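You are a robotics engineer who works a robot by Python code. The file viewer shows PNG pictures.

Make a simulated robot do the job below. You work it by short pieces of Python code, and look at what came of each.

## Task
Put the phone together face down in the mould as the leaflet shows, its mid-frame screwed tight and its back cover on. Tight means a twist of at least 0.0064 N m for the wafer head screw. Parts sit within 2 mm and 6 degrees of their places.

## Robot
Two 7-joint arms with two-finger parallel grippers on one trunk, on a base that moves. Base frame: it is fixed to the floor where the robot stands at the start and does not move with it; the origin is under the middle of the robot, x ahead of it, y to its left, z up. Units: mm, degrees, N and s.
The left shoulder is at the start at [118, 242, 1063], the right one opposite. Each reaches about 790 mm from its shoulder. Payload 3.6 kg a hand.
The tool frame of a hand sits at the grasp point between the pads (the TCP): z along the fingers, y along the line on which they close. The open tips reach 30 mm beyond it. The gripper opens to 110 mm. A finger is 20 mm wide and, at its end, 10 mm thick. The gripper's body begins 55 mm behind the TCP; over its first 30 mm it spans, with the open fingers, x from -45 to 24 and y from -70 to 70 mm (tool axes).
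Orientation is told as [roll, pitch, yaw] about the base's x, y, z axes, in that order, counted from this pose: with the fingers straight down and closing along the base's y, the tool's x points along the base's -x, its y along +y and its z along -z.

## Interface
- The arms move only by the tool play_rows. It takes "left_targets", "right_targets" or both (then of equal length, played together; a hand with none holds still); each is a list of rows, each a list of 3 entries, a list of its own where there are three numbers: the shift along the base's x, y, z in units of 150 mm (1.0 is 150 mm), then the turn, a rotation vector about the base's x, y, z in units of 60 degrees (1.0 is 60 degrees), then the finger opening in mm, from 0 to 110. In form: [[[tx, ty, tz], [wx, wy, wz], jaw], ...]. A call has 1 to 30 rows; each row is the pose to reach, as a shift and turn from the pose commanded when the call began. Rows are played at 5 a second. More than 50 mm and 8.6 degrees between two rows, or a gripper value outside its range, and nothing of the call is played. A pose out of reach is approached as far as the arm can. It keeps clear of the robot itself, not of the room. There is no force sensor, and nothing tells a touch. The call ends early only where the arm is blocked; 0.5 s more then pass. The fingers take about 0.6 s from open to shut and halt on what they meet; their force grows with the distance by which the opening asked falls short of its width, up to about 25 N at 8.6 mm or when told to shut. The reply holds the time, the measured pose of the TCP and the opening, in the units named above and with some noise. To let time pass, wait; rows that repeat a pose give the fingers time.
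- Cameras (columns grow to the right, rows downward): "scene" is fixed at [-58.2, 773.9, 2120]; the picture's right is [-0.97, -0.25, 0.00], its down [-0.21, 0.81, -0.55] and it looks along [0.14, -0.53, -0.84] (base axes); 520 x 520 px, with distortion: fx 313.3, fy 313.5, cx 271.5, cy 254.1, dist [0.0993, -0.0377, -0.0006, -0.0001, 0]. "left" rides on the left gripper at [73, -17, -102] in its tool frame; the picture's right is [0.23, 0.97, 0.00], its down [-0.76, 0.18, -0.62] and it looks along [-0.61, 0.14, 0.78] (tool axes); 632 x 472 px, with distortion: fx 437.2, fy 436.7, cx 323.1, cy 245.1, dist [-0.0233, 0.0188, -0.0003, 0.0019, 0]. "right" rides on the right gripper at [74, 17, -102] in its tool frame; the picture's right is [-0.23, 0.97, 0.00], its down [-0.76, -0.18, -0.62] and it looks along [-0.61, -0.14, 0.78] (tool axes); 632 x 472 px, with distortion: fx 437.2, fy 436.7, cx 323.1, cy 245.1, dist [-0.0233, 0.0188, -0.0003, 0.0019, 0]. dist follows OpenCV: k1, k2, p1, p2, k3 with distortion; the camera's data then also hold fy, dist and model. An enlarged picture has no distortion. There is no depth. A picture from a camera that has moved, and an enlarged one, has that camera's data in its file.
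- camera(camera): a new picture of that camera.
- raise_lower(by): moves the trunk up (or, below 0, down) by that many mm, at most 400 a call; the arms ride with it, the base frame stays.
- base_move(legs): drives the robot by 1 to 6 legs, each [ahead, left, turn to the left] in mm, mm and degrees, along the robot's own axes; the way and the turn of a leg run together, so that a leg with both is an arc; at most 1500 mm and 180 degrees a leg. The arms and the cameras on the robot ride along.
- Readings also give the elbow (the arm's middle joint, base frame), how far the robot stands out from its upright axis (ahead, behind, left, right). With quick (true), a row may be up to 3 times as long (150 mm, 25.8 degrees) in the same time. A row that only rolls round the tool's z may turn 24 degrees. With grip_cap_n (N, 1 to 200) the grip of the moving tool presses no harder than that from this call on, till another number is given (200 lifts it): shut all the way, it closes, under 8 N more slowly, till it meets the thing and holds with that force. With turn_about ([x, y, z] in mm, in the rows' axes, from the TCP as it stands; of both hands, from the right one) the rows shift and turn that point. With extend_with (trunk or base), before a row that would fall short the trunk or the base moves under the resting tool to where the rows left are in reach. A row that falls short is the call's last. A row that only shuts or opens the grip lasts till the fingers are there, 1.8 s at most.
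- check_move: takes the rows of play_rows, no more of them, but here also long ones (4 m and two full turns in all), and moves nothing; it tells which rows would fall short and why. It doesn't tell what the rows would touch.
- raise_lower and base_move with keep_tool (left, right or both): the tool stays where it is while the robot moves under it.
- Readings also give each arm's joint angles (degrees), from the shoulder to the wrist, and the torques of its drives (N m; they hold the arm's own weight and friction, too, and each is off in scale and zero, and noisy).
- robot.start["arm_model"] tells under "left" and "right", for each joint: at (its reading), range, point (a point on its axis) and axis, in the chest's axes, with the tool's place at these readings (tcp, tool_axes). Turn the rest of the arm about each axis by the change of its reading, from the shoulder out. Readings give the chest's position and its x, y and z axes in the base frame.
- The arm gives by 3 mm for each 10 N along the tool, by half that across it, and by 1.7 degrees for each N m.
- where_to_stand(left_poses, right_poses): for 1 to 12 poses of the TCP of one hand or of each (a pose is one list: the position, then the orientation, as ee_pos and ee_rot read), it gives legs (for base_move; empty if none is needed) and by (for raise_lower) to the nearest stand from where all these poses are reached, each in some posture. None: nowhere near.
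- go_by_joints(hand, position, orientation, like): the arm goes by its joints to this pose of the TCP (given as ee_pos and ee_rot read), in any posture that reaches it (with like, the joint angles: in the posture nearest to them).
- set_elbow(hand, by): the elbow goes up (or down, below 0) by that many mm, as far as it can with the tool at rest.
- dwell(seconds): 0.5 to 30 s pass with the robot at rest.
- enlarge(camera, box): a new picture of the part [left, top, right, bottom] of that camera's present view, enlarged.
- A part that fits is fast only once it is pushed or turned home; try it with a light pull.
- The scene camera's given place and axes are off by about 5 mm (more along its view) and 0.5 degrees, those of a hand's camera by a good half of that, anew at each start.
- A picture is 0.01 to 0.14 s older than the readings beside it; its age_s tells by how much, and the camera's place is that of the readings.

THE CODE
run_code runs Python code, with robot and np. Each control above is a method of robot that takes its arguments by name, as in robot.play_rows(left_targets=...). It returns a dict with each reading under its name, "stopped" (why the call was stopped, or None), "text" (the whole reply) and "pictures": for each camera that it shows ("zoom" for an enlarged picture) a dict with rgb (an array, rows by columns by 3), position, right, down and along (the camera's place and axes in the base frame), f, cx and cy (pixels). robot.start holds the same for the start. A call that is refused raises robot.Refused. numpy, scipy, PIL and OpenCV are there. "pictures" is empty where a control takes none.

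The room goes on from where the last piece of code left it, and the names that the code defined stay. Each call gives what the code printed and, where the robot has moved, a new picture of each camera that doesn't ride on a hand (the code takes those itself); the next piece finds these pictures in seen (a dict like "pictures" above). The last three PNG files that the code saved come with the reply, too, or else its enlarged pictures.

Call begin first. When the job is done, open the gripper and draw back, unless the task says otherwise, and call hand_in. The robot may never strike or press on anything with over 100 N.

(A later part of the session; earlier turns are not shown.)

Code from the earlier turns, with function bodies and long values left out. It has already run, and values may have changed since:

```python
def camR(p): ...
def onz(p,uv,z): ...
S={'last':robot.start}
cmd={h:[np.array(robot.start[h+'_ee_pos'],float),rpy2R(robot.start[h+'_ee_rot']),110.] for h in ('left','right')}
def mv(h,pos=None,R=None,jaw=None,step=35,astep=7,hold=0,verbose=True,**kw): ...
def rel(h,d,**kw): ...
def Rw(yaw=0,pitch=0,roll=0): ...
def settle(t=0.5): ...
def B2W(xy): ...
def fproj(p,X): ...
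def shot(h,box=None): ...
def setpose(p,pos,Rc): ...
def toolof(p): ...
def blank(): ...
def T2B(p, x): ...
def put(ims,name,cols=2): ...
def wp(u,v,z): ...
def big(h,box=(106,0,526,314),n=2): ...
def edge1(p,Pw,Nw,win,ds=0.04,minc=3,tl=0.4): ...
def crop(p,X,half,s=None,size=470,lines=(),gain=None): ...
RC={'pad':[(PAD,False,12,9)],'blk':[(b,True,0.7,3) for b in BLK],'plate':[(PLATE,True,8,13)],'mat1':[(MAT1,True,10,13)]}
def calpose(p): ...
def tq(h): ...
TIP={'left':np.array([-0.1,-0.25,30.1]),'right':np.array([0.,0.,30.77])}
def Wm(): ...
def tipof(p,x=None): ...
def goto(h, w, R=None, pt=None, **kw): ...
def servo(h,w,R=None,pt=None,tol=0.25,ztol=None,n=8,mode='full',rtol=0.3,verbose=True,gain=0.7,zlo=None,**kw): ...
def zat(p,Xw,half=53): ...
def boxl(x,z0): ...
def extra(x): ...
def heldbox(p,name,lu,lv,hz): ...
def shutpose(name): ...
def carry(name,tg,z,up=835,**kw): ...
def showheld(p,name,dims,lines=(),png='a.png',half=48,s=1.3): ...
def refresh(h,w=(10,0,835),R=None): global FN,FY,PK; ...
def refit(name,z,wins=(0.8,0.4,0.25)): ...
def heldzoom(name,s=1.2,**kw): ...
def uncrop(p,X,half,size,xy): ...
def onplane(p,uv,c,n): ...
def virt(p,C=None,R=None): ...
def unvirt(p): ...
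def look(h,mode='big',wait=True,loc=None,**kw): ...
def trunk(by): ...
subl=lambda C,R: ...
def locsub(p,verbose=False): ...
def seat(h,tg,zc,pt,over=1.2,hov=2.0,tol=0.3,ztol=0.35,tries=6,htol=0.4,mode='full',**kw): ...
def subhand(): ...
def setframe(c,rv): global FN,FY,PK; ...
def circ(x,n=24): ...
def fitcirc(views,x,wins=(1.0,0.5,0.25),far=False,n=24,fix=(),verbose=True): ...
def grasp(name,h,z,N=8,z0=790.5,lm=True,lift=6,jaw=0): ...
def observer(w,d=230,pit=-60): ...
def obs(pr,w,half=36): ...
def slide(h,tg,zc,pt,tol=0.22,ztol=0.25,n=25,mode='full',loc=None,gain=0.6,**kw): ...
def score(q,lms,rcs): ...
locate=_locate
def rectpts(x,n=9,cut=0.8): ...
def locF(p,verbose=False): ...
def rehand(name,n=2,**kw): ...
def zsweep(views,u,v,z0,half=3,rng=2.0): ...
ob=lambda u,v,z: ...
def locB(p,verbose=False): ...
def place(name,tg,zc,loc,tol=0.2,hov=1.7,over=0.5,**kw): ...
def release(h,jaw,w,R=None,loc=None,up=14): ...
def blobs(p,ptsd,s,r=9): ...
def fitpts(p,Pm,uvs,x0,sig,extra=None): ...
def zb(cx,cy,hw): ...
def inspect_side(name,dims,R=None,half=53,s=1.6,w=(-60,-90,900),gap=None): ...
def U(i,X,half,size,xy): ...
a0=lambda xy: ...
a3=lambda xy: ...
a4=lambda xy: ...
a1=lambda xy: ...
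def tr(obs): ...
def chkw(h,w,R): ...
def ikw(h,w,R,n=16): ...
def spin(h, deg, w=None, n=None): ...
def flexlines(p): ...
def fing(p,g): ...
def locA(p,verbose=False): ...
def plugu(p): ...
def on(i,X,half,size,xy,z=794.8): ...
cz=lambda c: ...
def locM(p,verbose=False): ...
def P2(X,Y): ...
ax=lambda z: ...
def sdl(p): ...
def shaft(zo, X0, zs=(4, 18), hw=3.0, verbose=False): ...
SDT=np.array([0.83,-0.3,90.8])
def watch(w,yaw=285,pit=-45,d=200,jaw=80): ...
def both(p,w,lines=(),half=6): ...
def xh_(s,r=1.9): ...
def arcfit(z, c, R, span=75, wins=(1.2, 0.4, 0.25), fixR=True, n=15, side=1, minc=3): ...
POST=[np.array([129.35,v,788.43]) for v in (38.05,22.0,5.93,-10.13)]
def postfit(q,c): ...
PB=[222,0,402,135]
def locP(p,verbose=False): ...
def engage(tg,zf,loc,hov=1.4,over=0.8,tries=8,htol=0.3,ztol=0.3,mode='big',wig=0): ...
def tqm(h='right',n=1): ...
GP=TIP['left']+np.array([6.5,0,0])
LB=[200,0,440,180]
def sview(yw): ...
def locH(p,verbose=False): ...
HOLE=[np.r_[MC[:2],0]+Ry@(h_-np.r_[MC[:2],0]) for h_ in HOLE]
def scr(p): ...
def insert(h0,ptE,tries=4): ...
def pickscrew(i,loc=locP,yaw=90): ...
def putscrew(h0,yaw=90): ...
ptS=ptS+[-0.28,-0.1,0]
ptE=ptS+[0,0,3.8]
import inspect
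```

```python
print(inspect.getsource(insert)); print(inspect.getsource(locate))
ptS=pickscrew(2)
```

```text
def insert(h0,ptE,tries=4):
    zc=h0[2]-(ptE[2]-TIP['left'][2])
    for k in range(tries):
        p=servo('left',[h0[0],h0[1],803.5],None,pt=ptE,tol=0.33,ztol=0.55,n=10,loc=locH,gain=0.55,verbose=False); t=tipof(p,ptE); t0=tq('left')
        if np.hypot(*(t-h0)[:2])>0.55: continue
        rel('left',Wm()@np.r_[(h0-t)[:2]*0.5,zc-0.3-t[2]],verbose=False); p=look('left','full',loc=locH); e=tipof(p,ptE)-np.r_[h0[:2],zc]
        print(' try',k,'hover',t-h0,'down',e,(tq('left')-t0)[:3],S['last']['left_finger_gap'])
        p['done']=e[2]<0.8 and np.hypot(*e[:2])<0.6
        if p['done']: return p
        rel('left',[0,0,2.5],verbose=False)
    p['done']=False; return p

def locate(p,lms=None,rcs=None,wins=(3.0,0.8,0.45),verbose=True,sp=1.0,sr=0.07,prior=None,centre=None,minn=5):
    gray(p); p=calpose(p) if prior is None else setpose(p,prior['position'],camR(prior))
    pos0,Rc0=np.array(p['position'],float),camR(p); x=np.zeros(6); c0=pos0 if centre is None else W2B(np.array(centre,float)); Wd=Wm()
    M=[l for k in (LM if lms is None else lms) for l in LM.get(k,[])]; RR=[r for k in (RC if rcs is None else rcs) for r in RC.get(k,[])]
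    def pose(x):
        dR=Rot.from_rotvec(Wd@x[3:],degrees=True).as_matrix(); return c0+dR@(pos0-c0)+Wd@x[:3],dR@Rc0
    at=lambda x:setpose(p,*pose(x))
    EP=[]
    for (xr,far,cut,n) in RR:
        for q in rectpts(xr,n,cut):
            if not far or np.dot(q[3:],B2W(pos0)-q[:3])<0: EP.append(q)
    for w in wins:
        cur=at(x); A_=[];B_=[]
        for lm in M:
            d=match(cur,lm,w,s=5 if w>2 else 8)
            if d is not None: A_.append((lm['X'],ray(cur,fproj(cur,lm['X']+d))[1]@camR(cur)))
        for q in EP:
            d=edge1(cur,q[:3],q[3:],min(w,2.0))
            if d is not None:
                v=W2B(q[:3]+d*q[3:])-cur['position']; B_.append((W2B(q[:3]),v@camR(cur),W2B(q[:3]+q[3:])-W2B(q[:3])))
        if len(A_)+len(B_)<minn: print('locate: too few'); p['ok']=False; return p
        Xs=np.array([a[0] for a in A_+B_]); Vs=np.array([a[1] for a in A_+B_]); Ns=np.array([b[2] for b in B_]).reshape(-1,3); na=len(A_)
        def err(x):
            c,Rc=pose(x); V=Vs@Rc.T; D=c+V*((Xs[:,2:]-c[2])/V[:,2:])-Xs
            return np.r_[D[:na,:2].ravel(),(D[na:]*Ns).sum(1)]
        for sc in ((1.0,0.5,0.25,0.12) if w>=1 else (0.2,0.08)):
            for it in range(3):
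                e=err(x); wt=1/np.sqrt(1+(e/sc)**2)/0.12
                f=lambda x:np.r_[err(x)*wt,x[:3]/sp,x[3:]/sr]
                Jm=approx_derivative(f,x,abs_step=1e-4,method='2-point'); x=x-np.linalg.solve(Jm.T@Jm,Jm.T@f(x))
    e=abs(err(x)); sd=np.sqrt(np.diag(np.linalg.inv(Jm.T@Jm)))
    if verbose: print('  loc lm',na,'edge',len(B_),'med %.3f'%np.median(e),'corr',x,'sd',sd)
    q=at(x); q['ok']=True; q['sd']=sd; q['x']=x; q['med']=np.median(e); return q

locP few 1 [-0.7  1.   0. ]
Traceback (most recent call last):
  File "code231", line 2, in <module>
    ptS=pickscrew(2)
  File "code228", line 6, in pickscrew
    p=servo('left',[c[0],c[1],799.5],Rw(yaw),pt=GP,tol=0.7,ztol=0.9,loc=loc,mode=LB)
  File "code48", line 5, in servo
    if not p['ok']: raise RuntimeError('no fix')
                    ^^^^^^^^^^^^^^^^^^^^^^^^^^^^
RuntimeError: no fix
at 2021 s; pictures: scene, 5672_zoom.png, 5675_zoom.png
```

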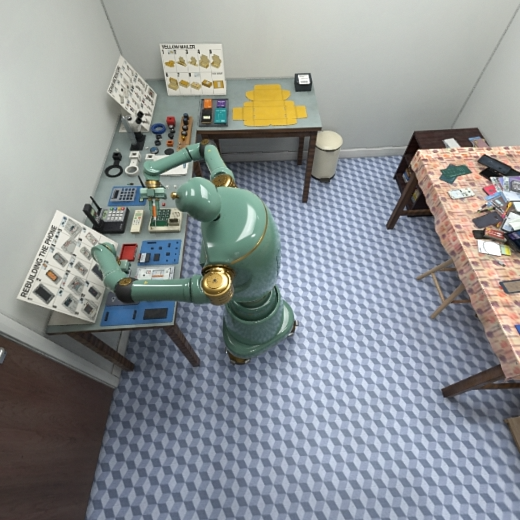

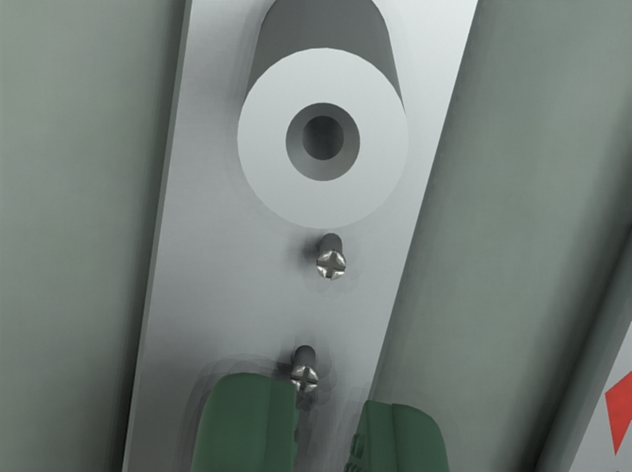

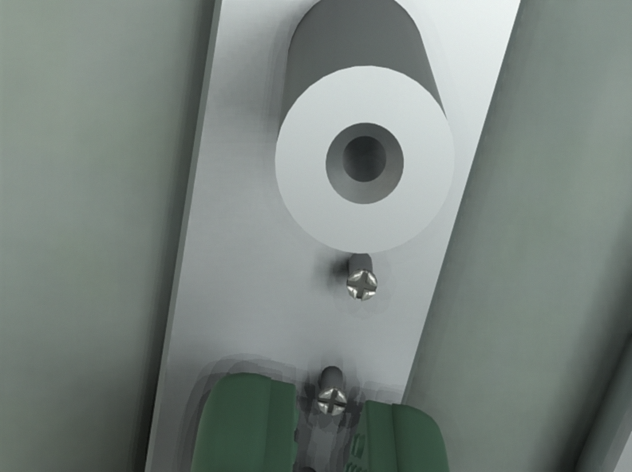

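```python
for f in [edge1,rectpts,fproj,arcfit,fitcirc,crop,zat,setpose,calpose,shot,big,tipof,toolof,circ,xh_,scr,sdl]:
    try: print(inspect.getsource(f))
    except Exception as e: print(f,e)
print(RC['hold'],LB,PB,GP,TIP)
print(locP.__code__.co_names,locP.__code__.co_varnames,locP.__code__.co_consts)
blank()
```

```text
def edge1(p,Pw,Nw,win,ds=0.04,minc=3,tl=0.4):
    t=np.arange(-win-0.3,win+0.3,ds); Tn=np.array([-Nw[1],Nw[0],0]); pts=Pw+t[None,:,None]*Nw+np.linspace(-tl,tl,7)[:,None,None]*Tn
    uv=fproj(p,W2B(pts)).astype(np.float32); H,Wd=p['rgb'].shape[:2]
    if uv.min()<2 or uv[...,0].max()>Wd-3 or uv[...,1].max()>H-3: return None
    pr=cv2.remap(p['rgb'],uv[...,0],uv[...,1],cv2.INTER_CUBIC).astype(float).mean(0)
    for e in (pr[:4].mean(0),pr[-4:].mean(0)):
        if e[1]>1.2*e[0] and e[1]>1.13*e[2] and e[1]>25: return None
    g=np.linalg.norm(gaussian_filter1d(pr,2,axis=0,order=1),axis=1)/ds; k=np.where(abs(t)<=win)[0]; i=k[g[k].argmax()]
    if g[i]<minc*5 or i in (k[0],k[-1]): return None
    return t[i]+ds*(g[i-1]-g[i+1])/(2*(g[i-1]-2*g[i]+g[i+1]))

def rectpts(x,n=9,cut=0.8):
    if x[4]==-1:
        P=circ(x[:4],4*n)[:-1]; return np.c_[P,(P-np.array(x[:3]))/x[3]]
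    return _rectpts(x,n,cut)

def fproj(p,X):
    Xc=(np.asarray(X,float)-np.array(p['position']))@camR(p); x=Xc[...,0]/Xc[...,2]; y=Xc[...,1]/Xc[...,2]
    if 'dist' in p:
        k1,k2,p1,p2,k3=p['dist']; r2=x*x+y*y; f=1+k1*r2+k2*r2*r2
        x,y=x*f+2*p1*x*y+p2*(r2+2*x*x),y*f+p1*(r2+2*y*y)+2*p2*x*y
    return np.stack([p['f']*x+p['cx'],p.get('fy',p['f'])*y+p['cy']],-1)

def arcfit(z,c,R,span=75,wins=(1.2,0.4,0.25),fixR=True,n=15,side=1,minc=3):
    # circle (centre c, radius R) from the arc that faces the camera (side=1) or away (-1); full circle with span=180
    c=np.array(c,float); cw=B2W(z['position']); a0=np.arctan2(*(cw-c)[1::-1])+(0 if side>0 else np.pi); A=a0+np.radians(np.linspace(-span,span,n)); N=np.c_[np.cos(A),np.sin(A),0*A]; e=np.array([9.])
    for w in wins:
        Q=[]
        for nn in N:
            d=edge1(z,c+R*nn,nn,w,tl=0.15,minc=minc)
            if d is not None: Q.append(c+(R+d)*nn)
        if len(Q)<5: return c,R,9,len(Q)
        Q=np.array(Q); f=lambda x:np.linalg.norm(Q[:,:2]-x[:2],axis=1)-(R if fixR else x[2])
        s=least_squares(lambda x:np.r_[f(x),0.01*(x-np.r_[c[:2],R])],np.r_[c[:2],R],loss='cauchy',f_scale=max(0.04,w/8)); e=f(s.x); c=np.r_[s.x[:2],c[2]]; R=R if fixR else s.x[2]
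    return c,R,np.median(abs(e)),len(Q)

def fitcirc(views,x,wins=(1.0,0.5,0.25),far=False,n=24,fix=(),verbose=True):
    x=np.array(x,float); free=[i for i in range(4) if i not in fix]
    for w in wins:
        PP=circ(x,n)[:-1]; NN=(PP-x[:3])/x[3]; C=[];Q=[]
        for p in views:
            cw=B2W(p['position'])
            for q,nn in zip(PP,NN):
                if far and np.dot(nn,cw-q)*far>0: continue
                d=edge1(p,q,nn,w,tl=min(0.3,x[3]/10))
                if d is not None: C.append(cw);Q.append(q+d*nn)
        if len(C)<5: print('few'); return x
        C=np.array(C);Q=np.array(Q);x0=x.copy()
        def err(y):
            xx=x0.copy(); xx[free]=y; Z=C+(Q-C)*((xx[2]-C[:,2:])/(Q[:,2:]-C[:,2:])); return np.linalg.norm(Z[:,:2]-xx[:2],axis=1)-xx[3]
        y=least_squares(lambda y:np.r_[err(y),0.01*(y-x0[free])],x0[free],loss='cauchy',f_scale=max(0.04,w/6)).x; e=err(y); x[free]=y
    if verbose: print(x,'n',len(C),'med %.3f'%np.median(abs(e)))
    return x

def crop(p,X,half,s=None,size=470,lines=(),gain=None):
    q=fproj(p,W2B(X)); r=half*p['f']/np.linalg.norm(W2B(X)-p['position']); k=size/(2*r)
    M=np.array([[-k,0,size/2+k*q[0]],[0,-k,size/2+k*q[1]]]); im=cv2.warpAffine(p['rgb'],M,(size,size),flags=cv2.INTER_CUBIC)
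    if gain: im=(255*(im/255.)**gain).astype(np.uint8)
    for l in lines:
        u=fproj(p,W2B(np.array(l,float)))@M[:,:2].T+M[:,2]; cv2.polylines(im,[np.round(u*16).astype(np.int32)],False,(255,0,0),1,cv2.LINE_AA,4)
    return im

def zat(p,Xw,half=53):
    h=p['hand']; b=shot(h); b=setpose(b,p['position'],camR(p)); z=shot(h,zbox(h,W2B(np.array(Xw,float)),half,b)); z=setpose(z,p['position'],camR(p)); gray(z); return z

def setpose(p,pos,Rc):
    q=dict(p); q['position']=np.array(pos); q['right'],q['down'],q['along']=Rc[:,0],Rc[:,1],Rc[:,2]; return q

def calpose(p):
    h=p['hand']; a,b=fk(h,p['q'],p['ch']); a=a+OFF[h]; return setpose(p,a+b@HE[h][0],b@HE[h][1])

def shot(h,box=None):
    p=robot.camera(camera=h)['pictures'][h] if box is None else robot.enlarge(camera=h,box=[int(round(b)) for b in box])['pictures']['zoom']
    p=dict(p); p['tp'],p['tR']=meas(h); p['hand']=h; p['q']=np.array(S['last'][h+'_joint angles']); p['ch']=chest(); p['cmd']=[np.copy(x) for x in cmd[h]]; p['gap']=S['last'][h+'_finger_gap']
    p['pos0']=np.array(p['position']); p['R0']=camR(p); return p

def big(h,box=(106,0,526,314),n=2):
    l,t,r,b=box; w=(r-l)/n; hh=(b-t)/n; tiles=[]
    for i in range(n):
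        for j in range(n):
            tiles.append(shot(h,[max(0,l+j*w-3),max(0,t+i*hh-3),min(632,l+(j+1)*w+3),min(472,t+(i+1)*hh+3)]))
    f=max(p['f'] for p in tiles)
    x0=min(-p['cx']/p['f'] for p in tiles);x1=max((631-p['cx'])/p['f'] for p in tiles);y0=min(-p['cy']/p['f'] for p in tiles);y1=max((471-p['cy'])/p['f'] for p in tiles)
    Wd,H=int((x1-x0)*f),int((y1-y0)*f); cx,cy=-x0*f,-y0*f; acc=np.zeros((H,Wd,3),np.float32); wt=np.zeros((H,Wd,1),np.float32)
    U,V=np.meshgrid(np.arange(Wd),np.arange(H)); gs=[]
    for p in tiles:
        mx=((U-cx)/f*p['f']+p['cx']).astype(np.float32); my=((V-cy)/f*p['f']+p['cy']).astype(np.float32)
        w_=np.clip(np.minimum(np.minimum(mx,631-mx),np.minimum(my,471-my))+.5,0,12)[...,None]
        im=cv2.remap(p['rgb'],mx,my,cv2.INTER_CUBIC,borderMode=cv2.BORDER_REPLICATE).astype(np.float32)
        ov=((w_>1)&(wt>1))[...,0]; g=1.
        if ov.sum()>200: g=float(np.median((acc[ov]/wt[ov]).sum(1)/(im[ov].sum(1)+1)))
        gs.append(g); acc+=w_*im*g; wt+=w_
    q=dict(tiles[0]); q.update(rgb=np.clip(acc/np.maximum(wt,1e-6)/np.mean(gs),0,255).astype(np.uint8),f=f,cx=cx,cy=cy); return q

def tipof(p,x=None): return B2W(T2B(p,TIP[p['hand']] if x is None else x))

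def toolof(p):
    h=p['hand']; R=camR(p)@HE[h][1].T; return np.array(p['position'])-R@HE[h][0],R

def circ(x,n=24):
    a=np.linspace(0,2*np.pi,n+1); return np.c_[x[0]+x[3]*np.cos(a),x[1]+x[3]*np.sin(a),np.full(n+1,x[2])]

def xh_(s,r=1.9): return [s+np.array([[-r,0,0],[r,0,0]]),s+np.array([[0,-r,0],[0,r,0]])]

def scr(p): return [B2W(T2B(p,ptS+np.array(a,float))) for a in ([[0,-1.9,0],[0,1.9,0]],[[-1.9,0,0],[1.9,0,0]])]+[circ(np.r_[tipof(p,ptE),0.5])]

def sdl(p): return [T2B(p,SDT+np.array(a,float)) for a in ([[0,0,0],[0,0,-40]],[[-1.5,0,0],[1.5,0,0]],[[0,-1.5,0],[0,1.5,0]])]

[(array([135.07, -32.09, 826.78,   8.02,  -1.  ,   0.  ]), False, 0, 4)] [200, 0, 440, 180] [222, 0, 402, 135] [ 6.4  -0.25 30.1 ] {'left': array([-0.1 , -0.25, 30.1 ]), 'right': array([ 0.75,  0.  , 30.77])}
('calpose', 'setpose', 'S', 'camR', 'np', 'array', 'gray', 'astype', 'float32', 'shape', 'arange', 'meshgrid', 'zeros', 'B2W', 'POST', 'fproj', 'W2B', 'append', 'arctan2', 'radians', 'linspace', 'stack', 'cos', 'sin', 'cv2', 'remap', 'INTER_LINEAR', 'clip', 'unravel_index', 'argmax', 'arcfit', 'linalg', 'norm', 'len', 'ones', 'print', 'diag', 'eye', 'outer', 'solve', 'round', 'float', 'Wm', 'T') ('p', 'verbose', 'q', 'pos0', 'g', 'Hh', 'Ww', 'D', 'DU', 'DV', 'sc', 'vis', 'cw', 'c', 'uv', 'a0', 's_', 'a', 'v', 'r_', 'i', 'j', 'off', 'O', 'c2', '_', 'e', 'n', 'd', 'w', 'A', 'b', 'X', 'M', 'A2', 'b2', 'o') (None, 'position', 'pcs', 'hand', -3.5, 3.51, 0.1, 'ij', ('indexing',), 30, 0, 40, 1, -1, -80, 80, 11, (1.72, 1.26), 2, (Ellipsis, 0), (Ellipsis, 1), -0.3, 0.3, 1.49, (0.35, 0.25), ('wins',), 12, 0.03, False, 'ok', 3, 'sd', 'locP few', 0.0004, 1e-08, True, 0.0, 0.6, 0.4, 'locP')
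at 2021 s; pictures: z.png
```

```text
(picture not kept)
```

```python
c=POST[2]
print(chkw('left',[c[0],c[1],795],Rw(125)))
goto('left',[c[0],c[1],810],pt=GP,verbose=False)
goto('left',[c[0],c[1],810],Rw(125),pt=GP,verbose=False)
goto('left',[c[0],c[1],803],pt=GP,verbose=False)
settle(); p=big('left'); q=locP(p); print(q['ok'],tipof(q,GP) if q['ok'] else None)
RC['hold']=[(RC['hold'][0][0],False,0,10)]
q2=locate(p,[],['hold'],sp=3,wins=(4,0.8,0.4)); print(tipof(q2,GP))
from PIL import Image
Image.fromarray(p['rgb']).save('a.png')
```

```text
every row is in reach
None
True [127.75   5.19 803.43]
  loc lm 0 edge 39 med 0.004 corr [ 0.08 -0.94  0.97  0.    0.    0.  ] sd [0.16 0.15 0.28 0.07 0.07 0.07]
[127.33   5.42 803.38]
at 2024 s; pictures: scene, a.png
```

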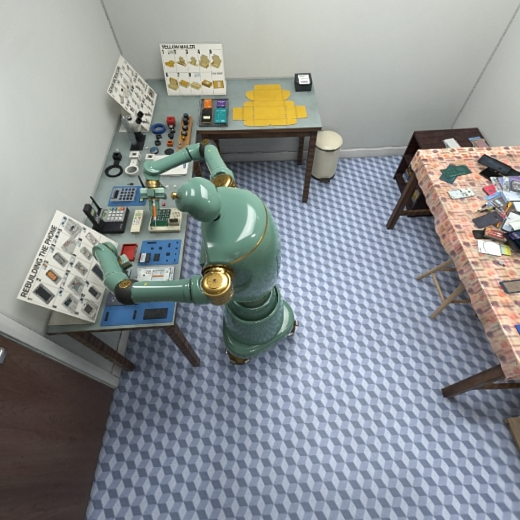

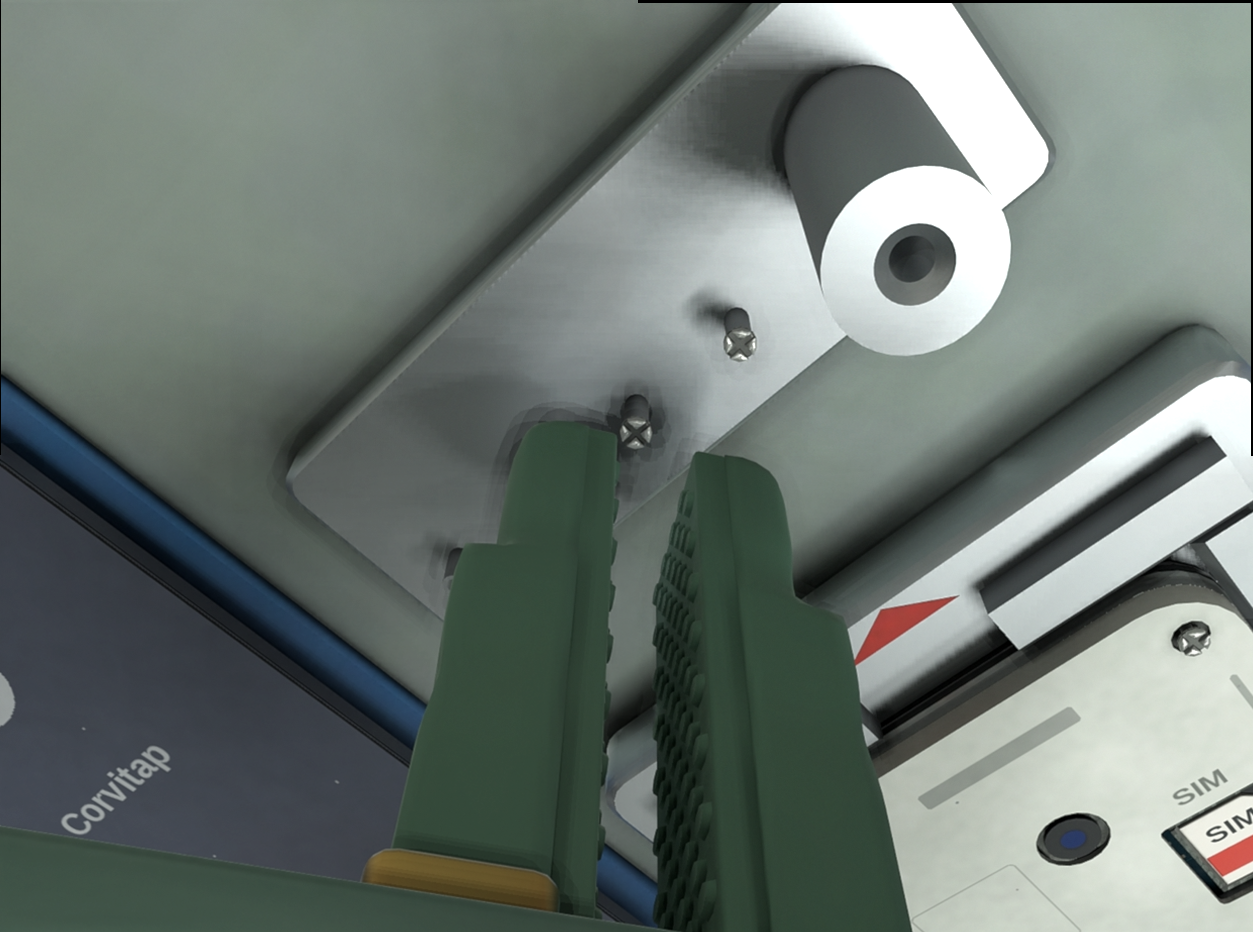

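```python
def locT(p,verbose=False):
    q=locate(p,[],['hold'],sp=3,wins=(4,0.8,0.4),verbose=False)
    if not q['ok']: return q
    q=dict(setpose(q,q['position']+Wm()@np.array([0.42,-0.23,0]),camR(q))); c=POST[S['ip']]
    c2,_,e,n=arcfit(q,c,1.49,wins=(0.6,0.35,0.25))
    if n>=10 and e<0.04 and np.linalg.norm(c2-c)<0.7:
        q=dict(setpose(q,q['position']+Wm()@(c-c2),camR(q)))
    else: print('no foot',n,e,c2-c)
    return q
def servo2(h,w,R,pt,tol,ztol,n,mode,loc,gain=0.55):
    # tolerance in the tool's axes (x,y)
    w=np.array(w,float)
    for i in range(n+1):
        p=look(h,mode,verbose=False,loc=loc)
        if not p['ok']: raise RuntimeError('no fix')
        tp,tR=toolof(p); cur=B2W(tp+tR@pt); e=w-cur; et=tR.T@Wm()@e
        done=np.hypot(*(et[:2]/np.array(tol)))<1 and abs(e[2])<ztol
        if done or i==n:
            print('servo2 it',i,'at',cur,'err tool',-et,'OK' if done else 'not within tol'); p['done']=done; return p
        d=e*np.where(abs(e)>1.5,1,gain)
        if np.linalg.norm(d)<0.25: d*=0.25/np.linalg.norm(d)
        mv(h,cmd[h][0]+Wm()@d,cmd[h][1],verbose=False,step=20)
def pickscrew(i,loc=locP,yaw=90,LB=LB):
    S['ip']=i
    c=POST[i]; t=B2W(cmd['left'][0]+cmd['left'][1]@GP); X=[c[0],c[1],795]; L=xh_(np.r_[c[:2],795.78])
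    if np.hypot(*(t-c)[:2])>5:
        goto('left',[t[0],t[1],845],pt=GP,step=20,verbose=False); goto('left',[c[0],c[1],845],Rw(yaw),pt=GP,jaw=8,verbose=False,grip_cap_n=200)
        goto('left',[c[0],c[1],832],pt=GP,step=15,jaw=8,verbose=False); goto('left',[c[0],c[1],808],pt=GP,step=12,jaw=8,verbose=False)
    p=servo('left',[c[0],c[1],799.5],Rw(yaw),pt=GP,tol=0.7,ztol=0.9,loc=loc,mode=LB)
    for k in range(4):
        p=servo2('left',[c[0],c[1],794.55],Rw(yaw),GP,(0.9,0.3),0.35,25,LB,loc); t0=tq('left')
        if not p['done']: continue
        r=mv('left',jaw=0,verbose=False,grip_cap_n=7); r=settle(1.0); g=r['left_finger_gap']
        pg=look('left',LB,loc=loc); t=tipof(pg,GP); ey=(toolof(pg)[1].T@Wm()@(t-c))[1]; print('gap',g,(tq('left')-t0)[:3],t,ey)
        ims=[crop(zat(pg,X,53),X,6,size=500,lines=L,gain=0.8)]
        if 2.7<g<3.9 and 793.5<t[2]<795.0 and abs(ey)<0.45: break
        mv('left',jaw=8,verbose=False,grip_cap_n=200); settle()
    else: put(ims,'a.png',cols=1); return None
    ptS=toolof(pg)[1].T@(wp(c[0],c[1],795.78)-toolof(pg)[0]); print(ptS-TIP['left'])
    rel('left',[0,0,15],step=40,verbose=False); p=look('left',LB,loc=loc); print('gap',S['last']['left_finger_gap'])
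    z2=setpose(zat(p,tipof(p,ptS),53),pg['position'],camR(pg))
    ims+=[crop(z2,X,6,size=500,lines=L+[circ(np.r_[c[:2],791.98,0.5])],gain=0.8),crop(z2,X,6,size=500,gain=0.8)]; put(ims,'a.png',cols=3); S['z2']=z2; S['pg']=pg
    return ptS
S['ip']=2
print(tipof(locT(p),GP))
TB=[230,30,510,240]
ptS=pickscrew(2,loc=locT,yaw=125,LB=TB)
```

```text
[127.74   5.2  803.38]
servo left it 8 at [129.79   6.43 799.82] err [0.44 0.5  0.32] rot err [-0.07  0.24 -0.11] sd [0.16 0.14 0.27] OK
servo2 it 25 at [129.28   5.95 795.63] err tool [-0.06  0.03 -1.08] not within tol
STOPPED stopped in row 1 (left hand): the arm was blocked; the commanded pose is now the measured one []
left t 2066.2 pos [783.4 231.7 825.2] err [0. 0. 0.] rot [ -1.2  -0.8 142.5] gap 7.9
Traceback (most recent call last):
  File "code234", line 31, in pickscrew
    p=servo2('left',[c[0],c[1],794.55],Rw(yaw),GP,(0.9,0.3),0.35,25,LB,loc); t0=tq('left')
  File "code234", line 22, in servo2
    mv(h,cmd[h][0]+Wm()@d,cmd[h][1],verbose=False,step=20)
    ~~^^^^^^^^^^^^^^^^^^^^^^^^^^^^^^^^^^^^^^^^^^^^^^^^^^^^
  File "code4", line 36, in mv
    return play(h,mkrows(h,[(pos,R,jaw)],step,astep,hold),verbose,**kw)
  File "code13", line 10, in play
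    raise RuntimeError('stopped')
RuntimeError: stopped
at 2066 s; pictures: scene, 5821_zoom.png, 5824_zoom.png, 5827_zoom.png
```

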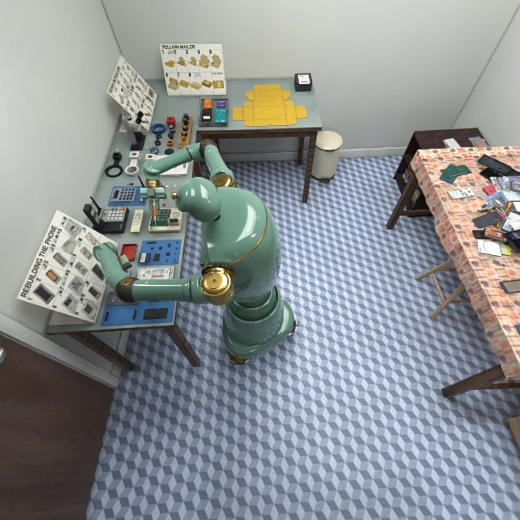

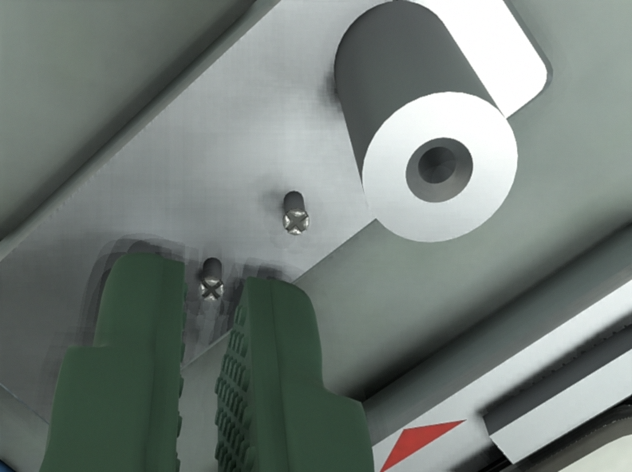

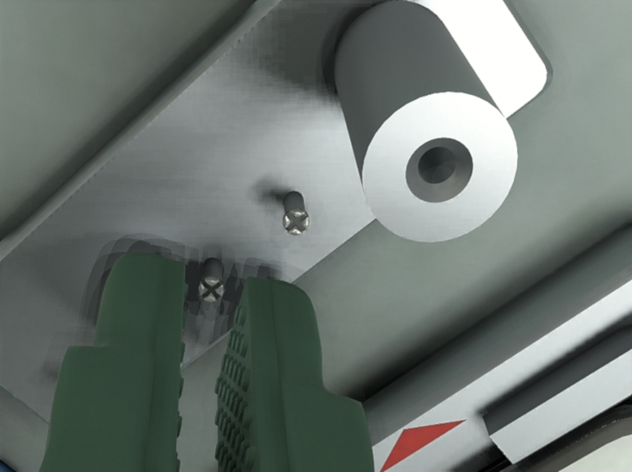

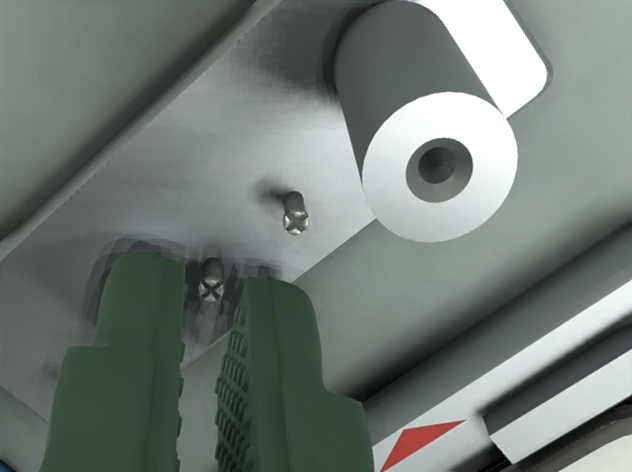

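```python
print(tq('left'))
rel('left',[0,0,14],step=40,verbose=False); settle(); print(tq('left'))
c=POST[2]
goto('left',[c[0],c[1],812],Rw(90),pt=GP,verbose=False)
settle(); p=big('left'); q2=locate(p,[],['hold'],sp=3,wins=(4,0.8,0.4)); print(tipof(q2,GP))
q3=locate(p); print(tipof(q3,GP))
for i in (2,3): print(arcfit(q2,POST[i],1.49,wins=(0.9,0.35,0.25)), arcfit(q3,POST[i],1.49,wins=(0.9,0.35,0.25)))
Image.fromarray(p['rgb']).save('a.png')
```

```text
[14.33 -0.07  4.99 -0.33  0.36  0.4   0.07]
[16.17 -0.8   5.9  -1.42  0.03  0.01 -0.03]
  loc lm 0 edge 40 med 0.005 corr [-1.11 -1.34  0.45 -0.    0.    0.  ] sd [0.15 0.15 0.28 0.07 0.07 0.07]
[128.     7.65 810.24]
  loc lm 4 edge 94 med 0.047 corr [-1.34 -1.12 -0.12 -0.06 -0.09 -0.1 ] sd [0.11 0.09 0.15 0.05 0.05 0.03]
[128.1    7.78 809.58]
(array([129.03,   6.27, 788.43]), 1.49, np.float64(0.006237286067789949), 15) (array([129.22,   6.11, 788.43]), 1.49, np.float64(0.007164882165905384), 15)
(array([129.04,  -9.83, 788.43]), 1.49, np.float64(0.00868945463839399), 14) (array([129.2 ,  -9.92, 788.43]), 1.49, np.float64(0.010815684674270187), 14)
at 2070 s; pictures: scene, a.png
```

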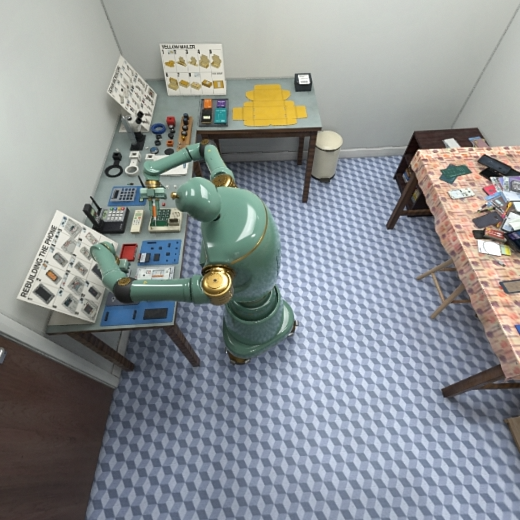

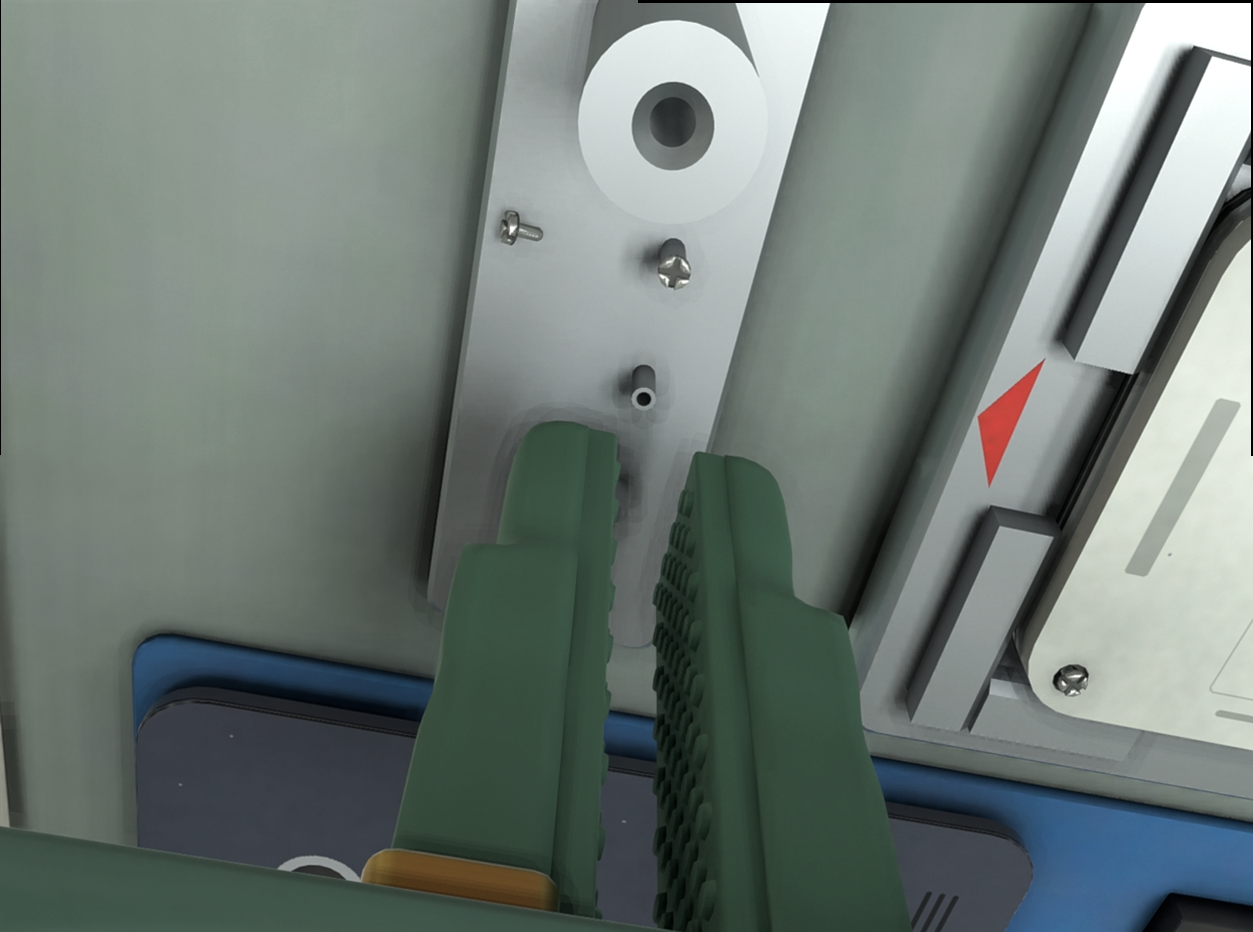

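```python
q=setpose(q3,q3['position']+Wm()@np.array([0.14,-0.195,0.2]),camR(q3))
for i in (2,3): print(arcfit(q,POST[i],1.49,wins=(0.9,0.35,0.25)))
tb=arcfit(q,[135.07,-32.09,826.78],8.02,span=170,fixR=False,n=40,wins=(1,0.4,0.25)); print(tb); print(tipof(q,GP))
hp=onz(q,(510,227),790.4); tp_=onz(q,(543,234),789.15); print(hp,tp_)
X=np.array(hp); 
try: X=B2W(hp) if hp[0]>400 else hp
except: pass
z=zat(q,X,53); z1=zat(q,POST[2]+[0,0,6],53); S['zl']=z
put([crop(z,X,7,size=600,gain=0.8),crop(z1,POST[2]+[0,0,6],7,size=600,gain=0.8,lines=[circ(np.r_[POST[2][:2],794.68,1.49])])],'a.png',cols=2)
```

```text
(array([129.34,   6.  , 788.43]), 1.49, np.float64(0.007142329933333302), 15)
(array([129.32, -10.06, 788.43]), 1.49, np.float64(0.010258250049735351), 14)
(array([135.24, -32.25, 826.78]), np.float64(7.9974139732102625), np.float64(0.00897032193552283), 40)
[128.24   7.58 809.78]
[807.62 221.02 790.4 ] [803.82 220.22 789.15]
at 2070 s; pictures: a.png
```

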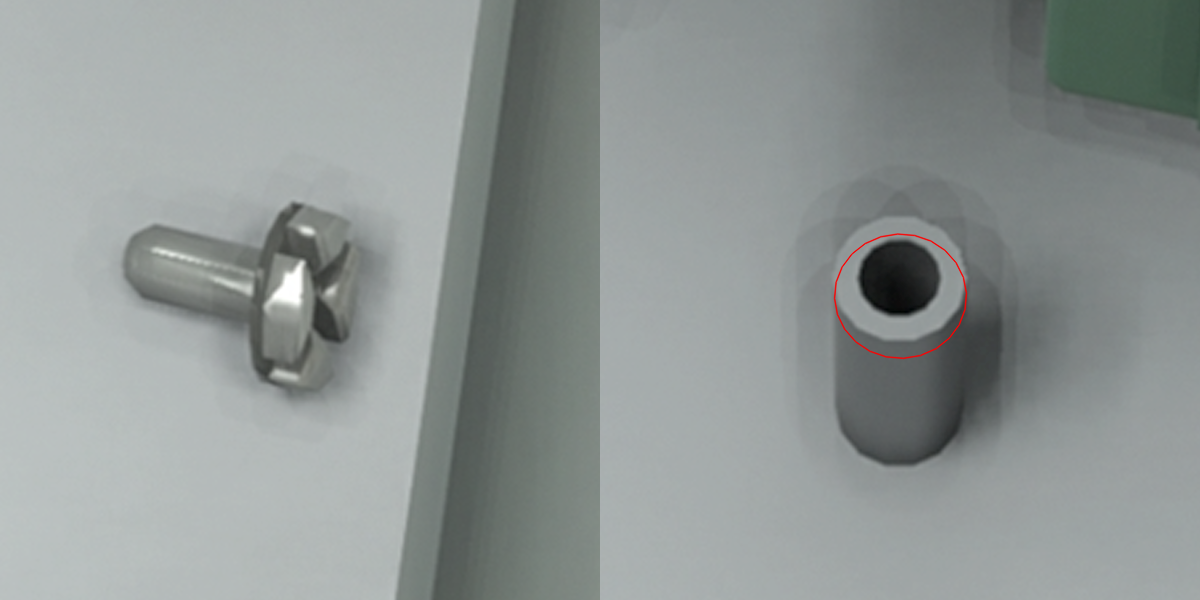

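```python
c2=arcfit(z1,POST[2],1.49)[0]; print(c2)
print(fitcirc([z1],[c2[0],c2[1],795.5,0.89],wins=(0.4,0.25),fix=(0,1)))
print(fitcirc([z1],[c2[0],c2[1],795.5,1.49],wins=(0.3,0.2),fix=(0,1)))
z3=zat(q,POST[3]+[0,0,6],53); c3=arcfit(z3,POST[3],1.49)[0]; print(c3)
def scrw(Hc,a):
    # head underside centre Hc, unit axis a (towards the shank's end); W coords
    a=np.array(a,float)/np.linalg.norm(a); e1=np.cross(a,[0.1,0.2,1.]) if abs(a[2])<0.9 else np.cross(a,[1.,0,0]); e1/=np.linalg.norm(e1); e2=np.cross(a,e1); t=np.linspace(0,2*np.pi,25)[:,None]
    ring=lambda s,r:np.array(Hc)+s*a+r*(np.cos(t)*e1+np.sin(t)*e2)
    return [ring(0,1.9),ring(-1.1,1.9),ring(3.2,0.725),np.array([Hc,Hc+3.5*a])]
Hc=B2W(onz(z,uncrop(z,X,7,600,(277,293)),790.23)); Te=B2W(onz(z,uncrop(z,X,7,600,(135,262)),789.15)); print(Hc,Te,np.linalg.norm(Te-Hc))
E1=B2W(onz(z,uncrop(z,X,7,600,(478,0)),788.43)); E2=B2W(onz(z,uncrop(z,X,7,600,(396,598)),788.43)); print(E1,E2)
put([crop(z,X,7,size=600,gain=0.8,lines=scrw(Hc,Te-Hc)),crop(z3,POST[3]+[0,0,6],7,size=600,gain=0.8,lines=scrw(np.r_[c3[:2],795.6],[0,0,-1])),crop(z3,POST[3]+[0,0,6],7,size=600,gain=0.8)],'a.png',cols=3)
```

```text
[129.32   6.03 788.43]
[129.32   6.03 795.41   0.91] n 24 med 0.015
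[129.32   6.03 795.41   0.91]
[129.32   6.03 795.4    1.48] n 24 med 0.009
[129.32   6.03 795.4    1.48]
[129.33 -10.04 788.43]
[148.08  -9.07 790.23] [144.98  -8.74 789.15] 3.300743313199097
[151.55  -1.12 788.43] [151.6  -14.22 788.43]
at 2070 s; pictures: a.png
```

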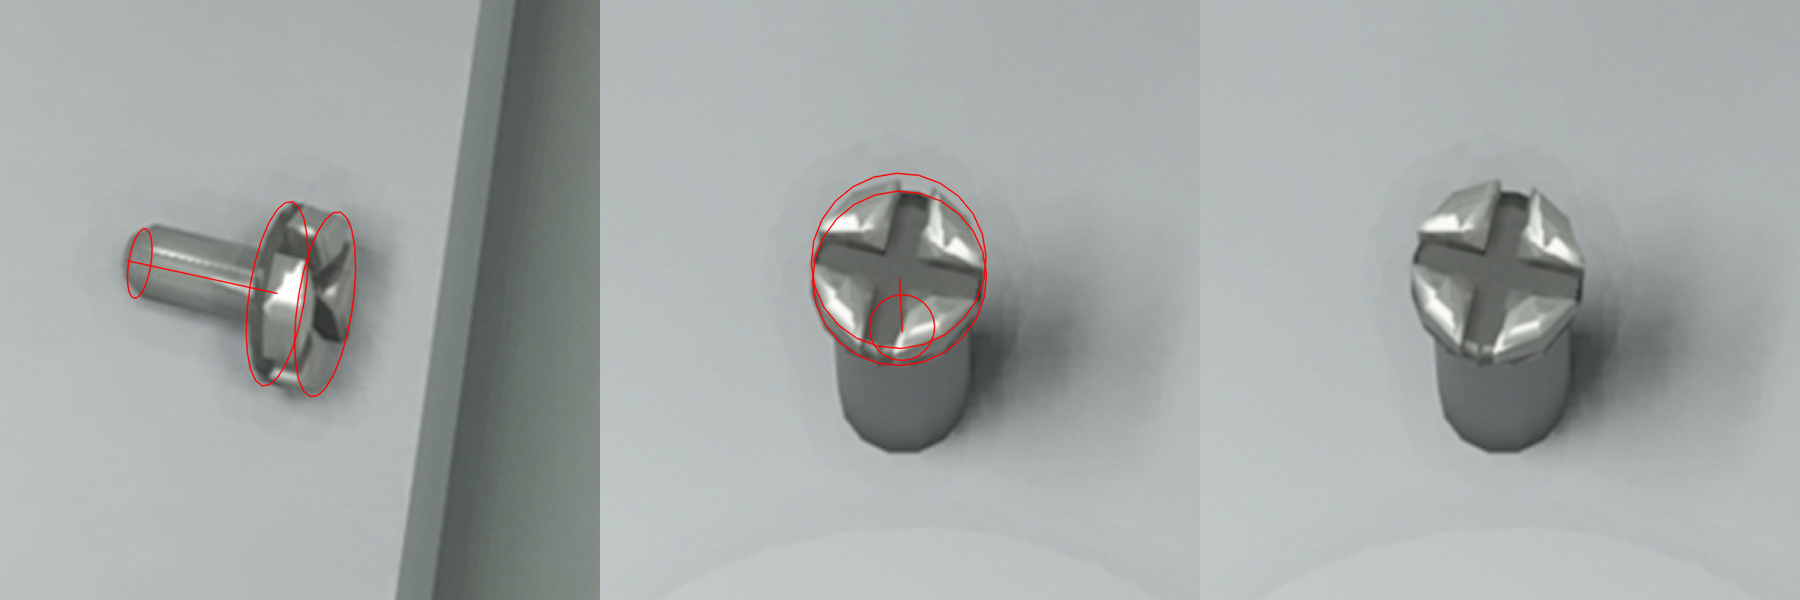

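```python
RC['hold']=[(np.array([135.24,-32.25,826.78,7.997,-1,0]),False,0,10)]
def locT(p,verbose=False): return locate(p,[],['hold'],sp=3,wins=(4,0.8,0.4),verbose=False)
def servo2(h,w,R,pt,tol,ztol,n,mode,loc,gain=0.55,lim=3.5):
    # tolerance across the closing direction (x) and along it (y); aborts if the hand does not follow
    w=np.array(w,float); D0=None
    for i in range(n+1):
        p=look(h,mode,verbose=False,loc=loc)
        if not p['ok']: raise RuntimeError('no fix')
        tp,tR=toolof(p); cur=B2W(tp+tR@pt); e=w-cur; ey=(Wm().T@tR[:,1]); ey[2]=0; ey/=np.linalg.norm(ey); et=np.array([e@np.cross(ey,[0,0,1]),e@ey,e[2]])
        D=B2W(cmd[h][0]+cmd[h][1]@pt)-cur; D0=D if D0 is None else D0
        done=np.hypot(*(et[:2]/np.array(tol)))<1 and abs(e[2])<ztol
        wind=np.linalg.norm(D-D0)>lim
        if done or i==n or wind:
            print('servo2 it',i,'at',cur,'err',-et,'OK' if done else 'not within tol','WINDUP %s'%(D-D0) if wind else ''); p['done']=done and not wind; p['wind']=wind
            if wind: raise RuntimeError('windup')
            return p
        d=e*np.where(abs(e)>1.5,1,gain)
        if np.linalg.norm(d)<0.25: d*=0.25/np.linalg.norm(d)
        mv(h,cmd[h][0]+Wm()@d,cmd[h][1],verbose=False,step=20)
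_src=inspect.getsource(servo).replace("    for i in range(n+1):","    D0=None\n    for i in range(n+1):").replace("        rv=np.zeros","        D=B2W(cmd[h][0]+cmd[h][1]@pt)-cur; D0=D if D0 is None else D0\n        if np.linalg.norm(D-D0)>5: raise RuntimeError('windup %s at %s'%(D-D0,cur))\n        rv=np.zeros")
exec(_src)
c=POST[3]; TB2=[210,30,450,210]
goto('left',[c[0],c[1],810],Rw(90),pt=GP,verbose=False)
p=servo('left',[c[0],c[1],803],Rw(90),pt=GP,tol=0.7,ztol=0.9,loc=locT,mode=TB2)
pb=big('left'); print(tipof(locate(pb),GP),tipof(locT(pb),GP))
Image.fromarray(pb['rgb']).save('a.png')
```

```text
servo left it 2 at [128.8  -10.37 803.55] err [-0.55 -0.24  0.55] rot err [0.02 0.02 0.13] sd [0.15 0.17 0.29] OK
  loc lm 3 edge 111 med 0.033 corr [-0.79 -0.59 -0.56 -0.07 -0.02 -0.08] sd [0.09 0.08 0.11 0.04 0.04 0.02]
[128.84 -10.35 803.43] [128.8  -10.37 803.58]
at 2074 s; pictures: scene, a.png
```

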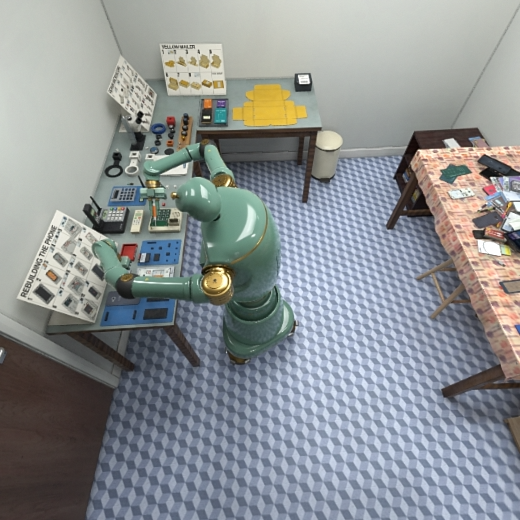

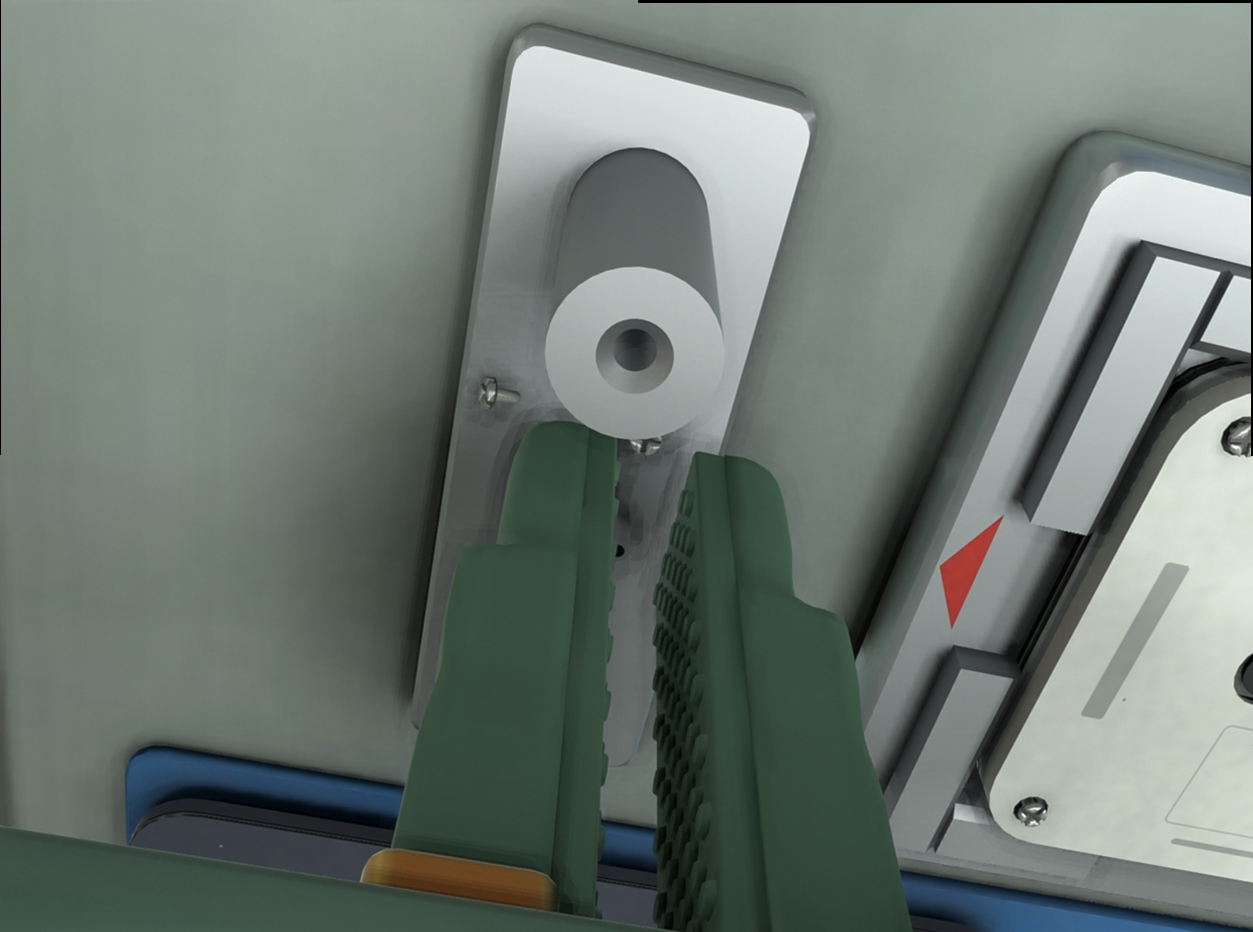

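```python
ptS=pickscrew(3,loc=locT,yaw=90,LB=TB2)
```

```text
servo left it 1 at [129.16 -10.62 799.83] err [-0.19 -0.49  0.33] rot err [0.01 0.11 0.25] sd [0.14 0.17 0.3 ] OK
servo2 it 3 at [129.23 -10.89 794.53] err [-0.76  0.12 -0.02] OK 
gap 3.2 [-0.31 -0.62  0.11] [128.96 -11.01 794.94] 0.3956116134904423
[ 5.63 -0.39 -0.84]
gap 3.0
at 2082 s; pictures: scene, a.png
```

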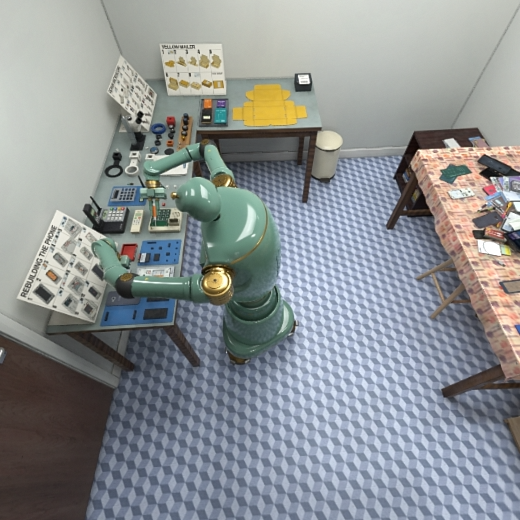

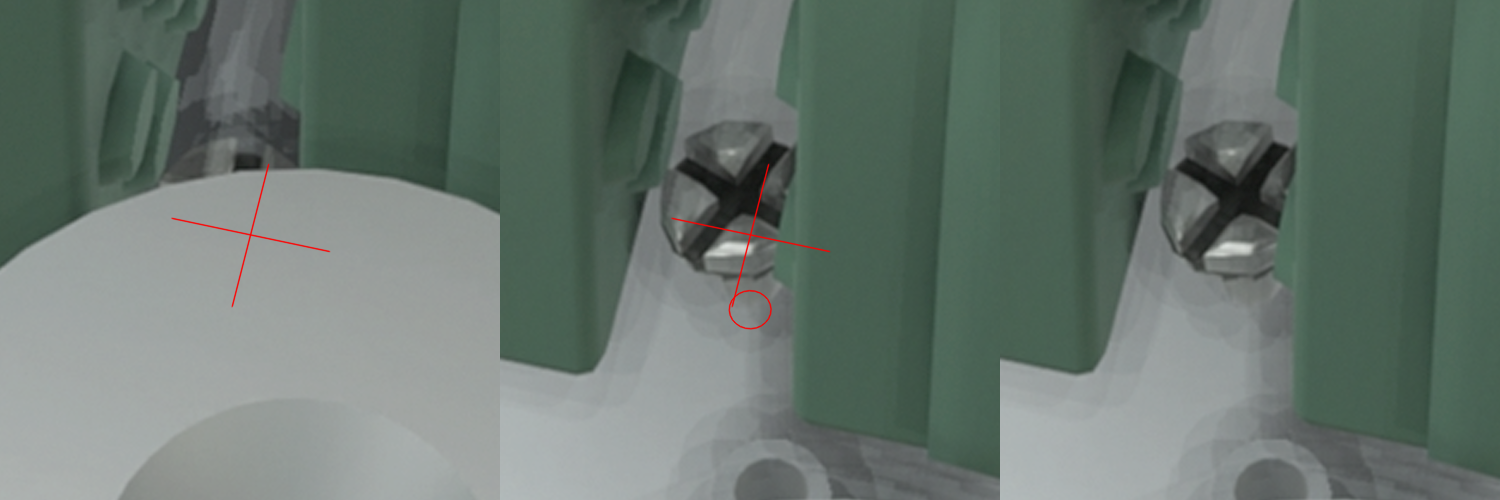

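```python
pr=calpose(shot('right')); print(B2W(pr['position']),Wm().T@pr['along'])
t=B2W(cmd['left'][0]+cmd['left'][1]@GP)
goto('left',[t[0],t[1]+10,850],pt=GP,step=20,verbose=False)
print(chkw('left',[-50,-100,930],Rw(180)))
goto('left',[-50,-100,930],Rw(180),pt=GP,verbose=False); settle()
pl=calpose(shot('left')); X=tipof(pl,GP); pr=calpose(shot('right')); zr=zat(pr,X,53); print(X,S['last']['left_finger_gap'])
L=[B2W(T2B(pl,np.array(a,float))) for a in ([[10,-1.5,10],[10,-1.5,30.1],[-10,-1.5,30.1],[-10,-1.5,10]],[ptS,ptS+[0,0,3.8]])]
zl=zat(pl,tipof(pl,ptS),53)
put([crop(zr,X,20,size=700,lines=L,gain=0.8),crop(zl,tipof(pl,ptS),6,size=700,gain=0.8,lines=L[1:])],'a.png',cols=2)
```

```text
[ -18.66 -416.53  935.08] [0.15 0.99 0.04]
every row is in reach
None
[-48.34 -98.45 927.24] 3.0
at 2086 s; pictures: scene, a.png
```

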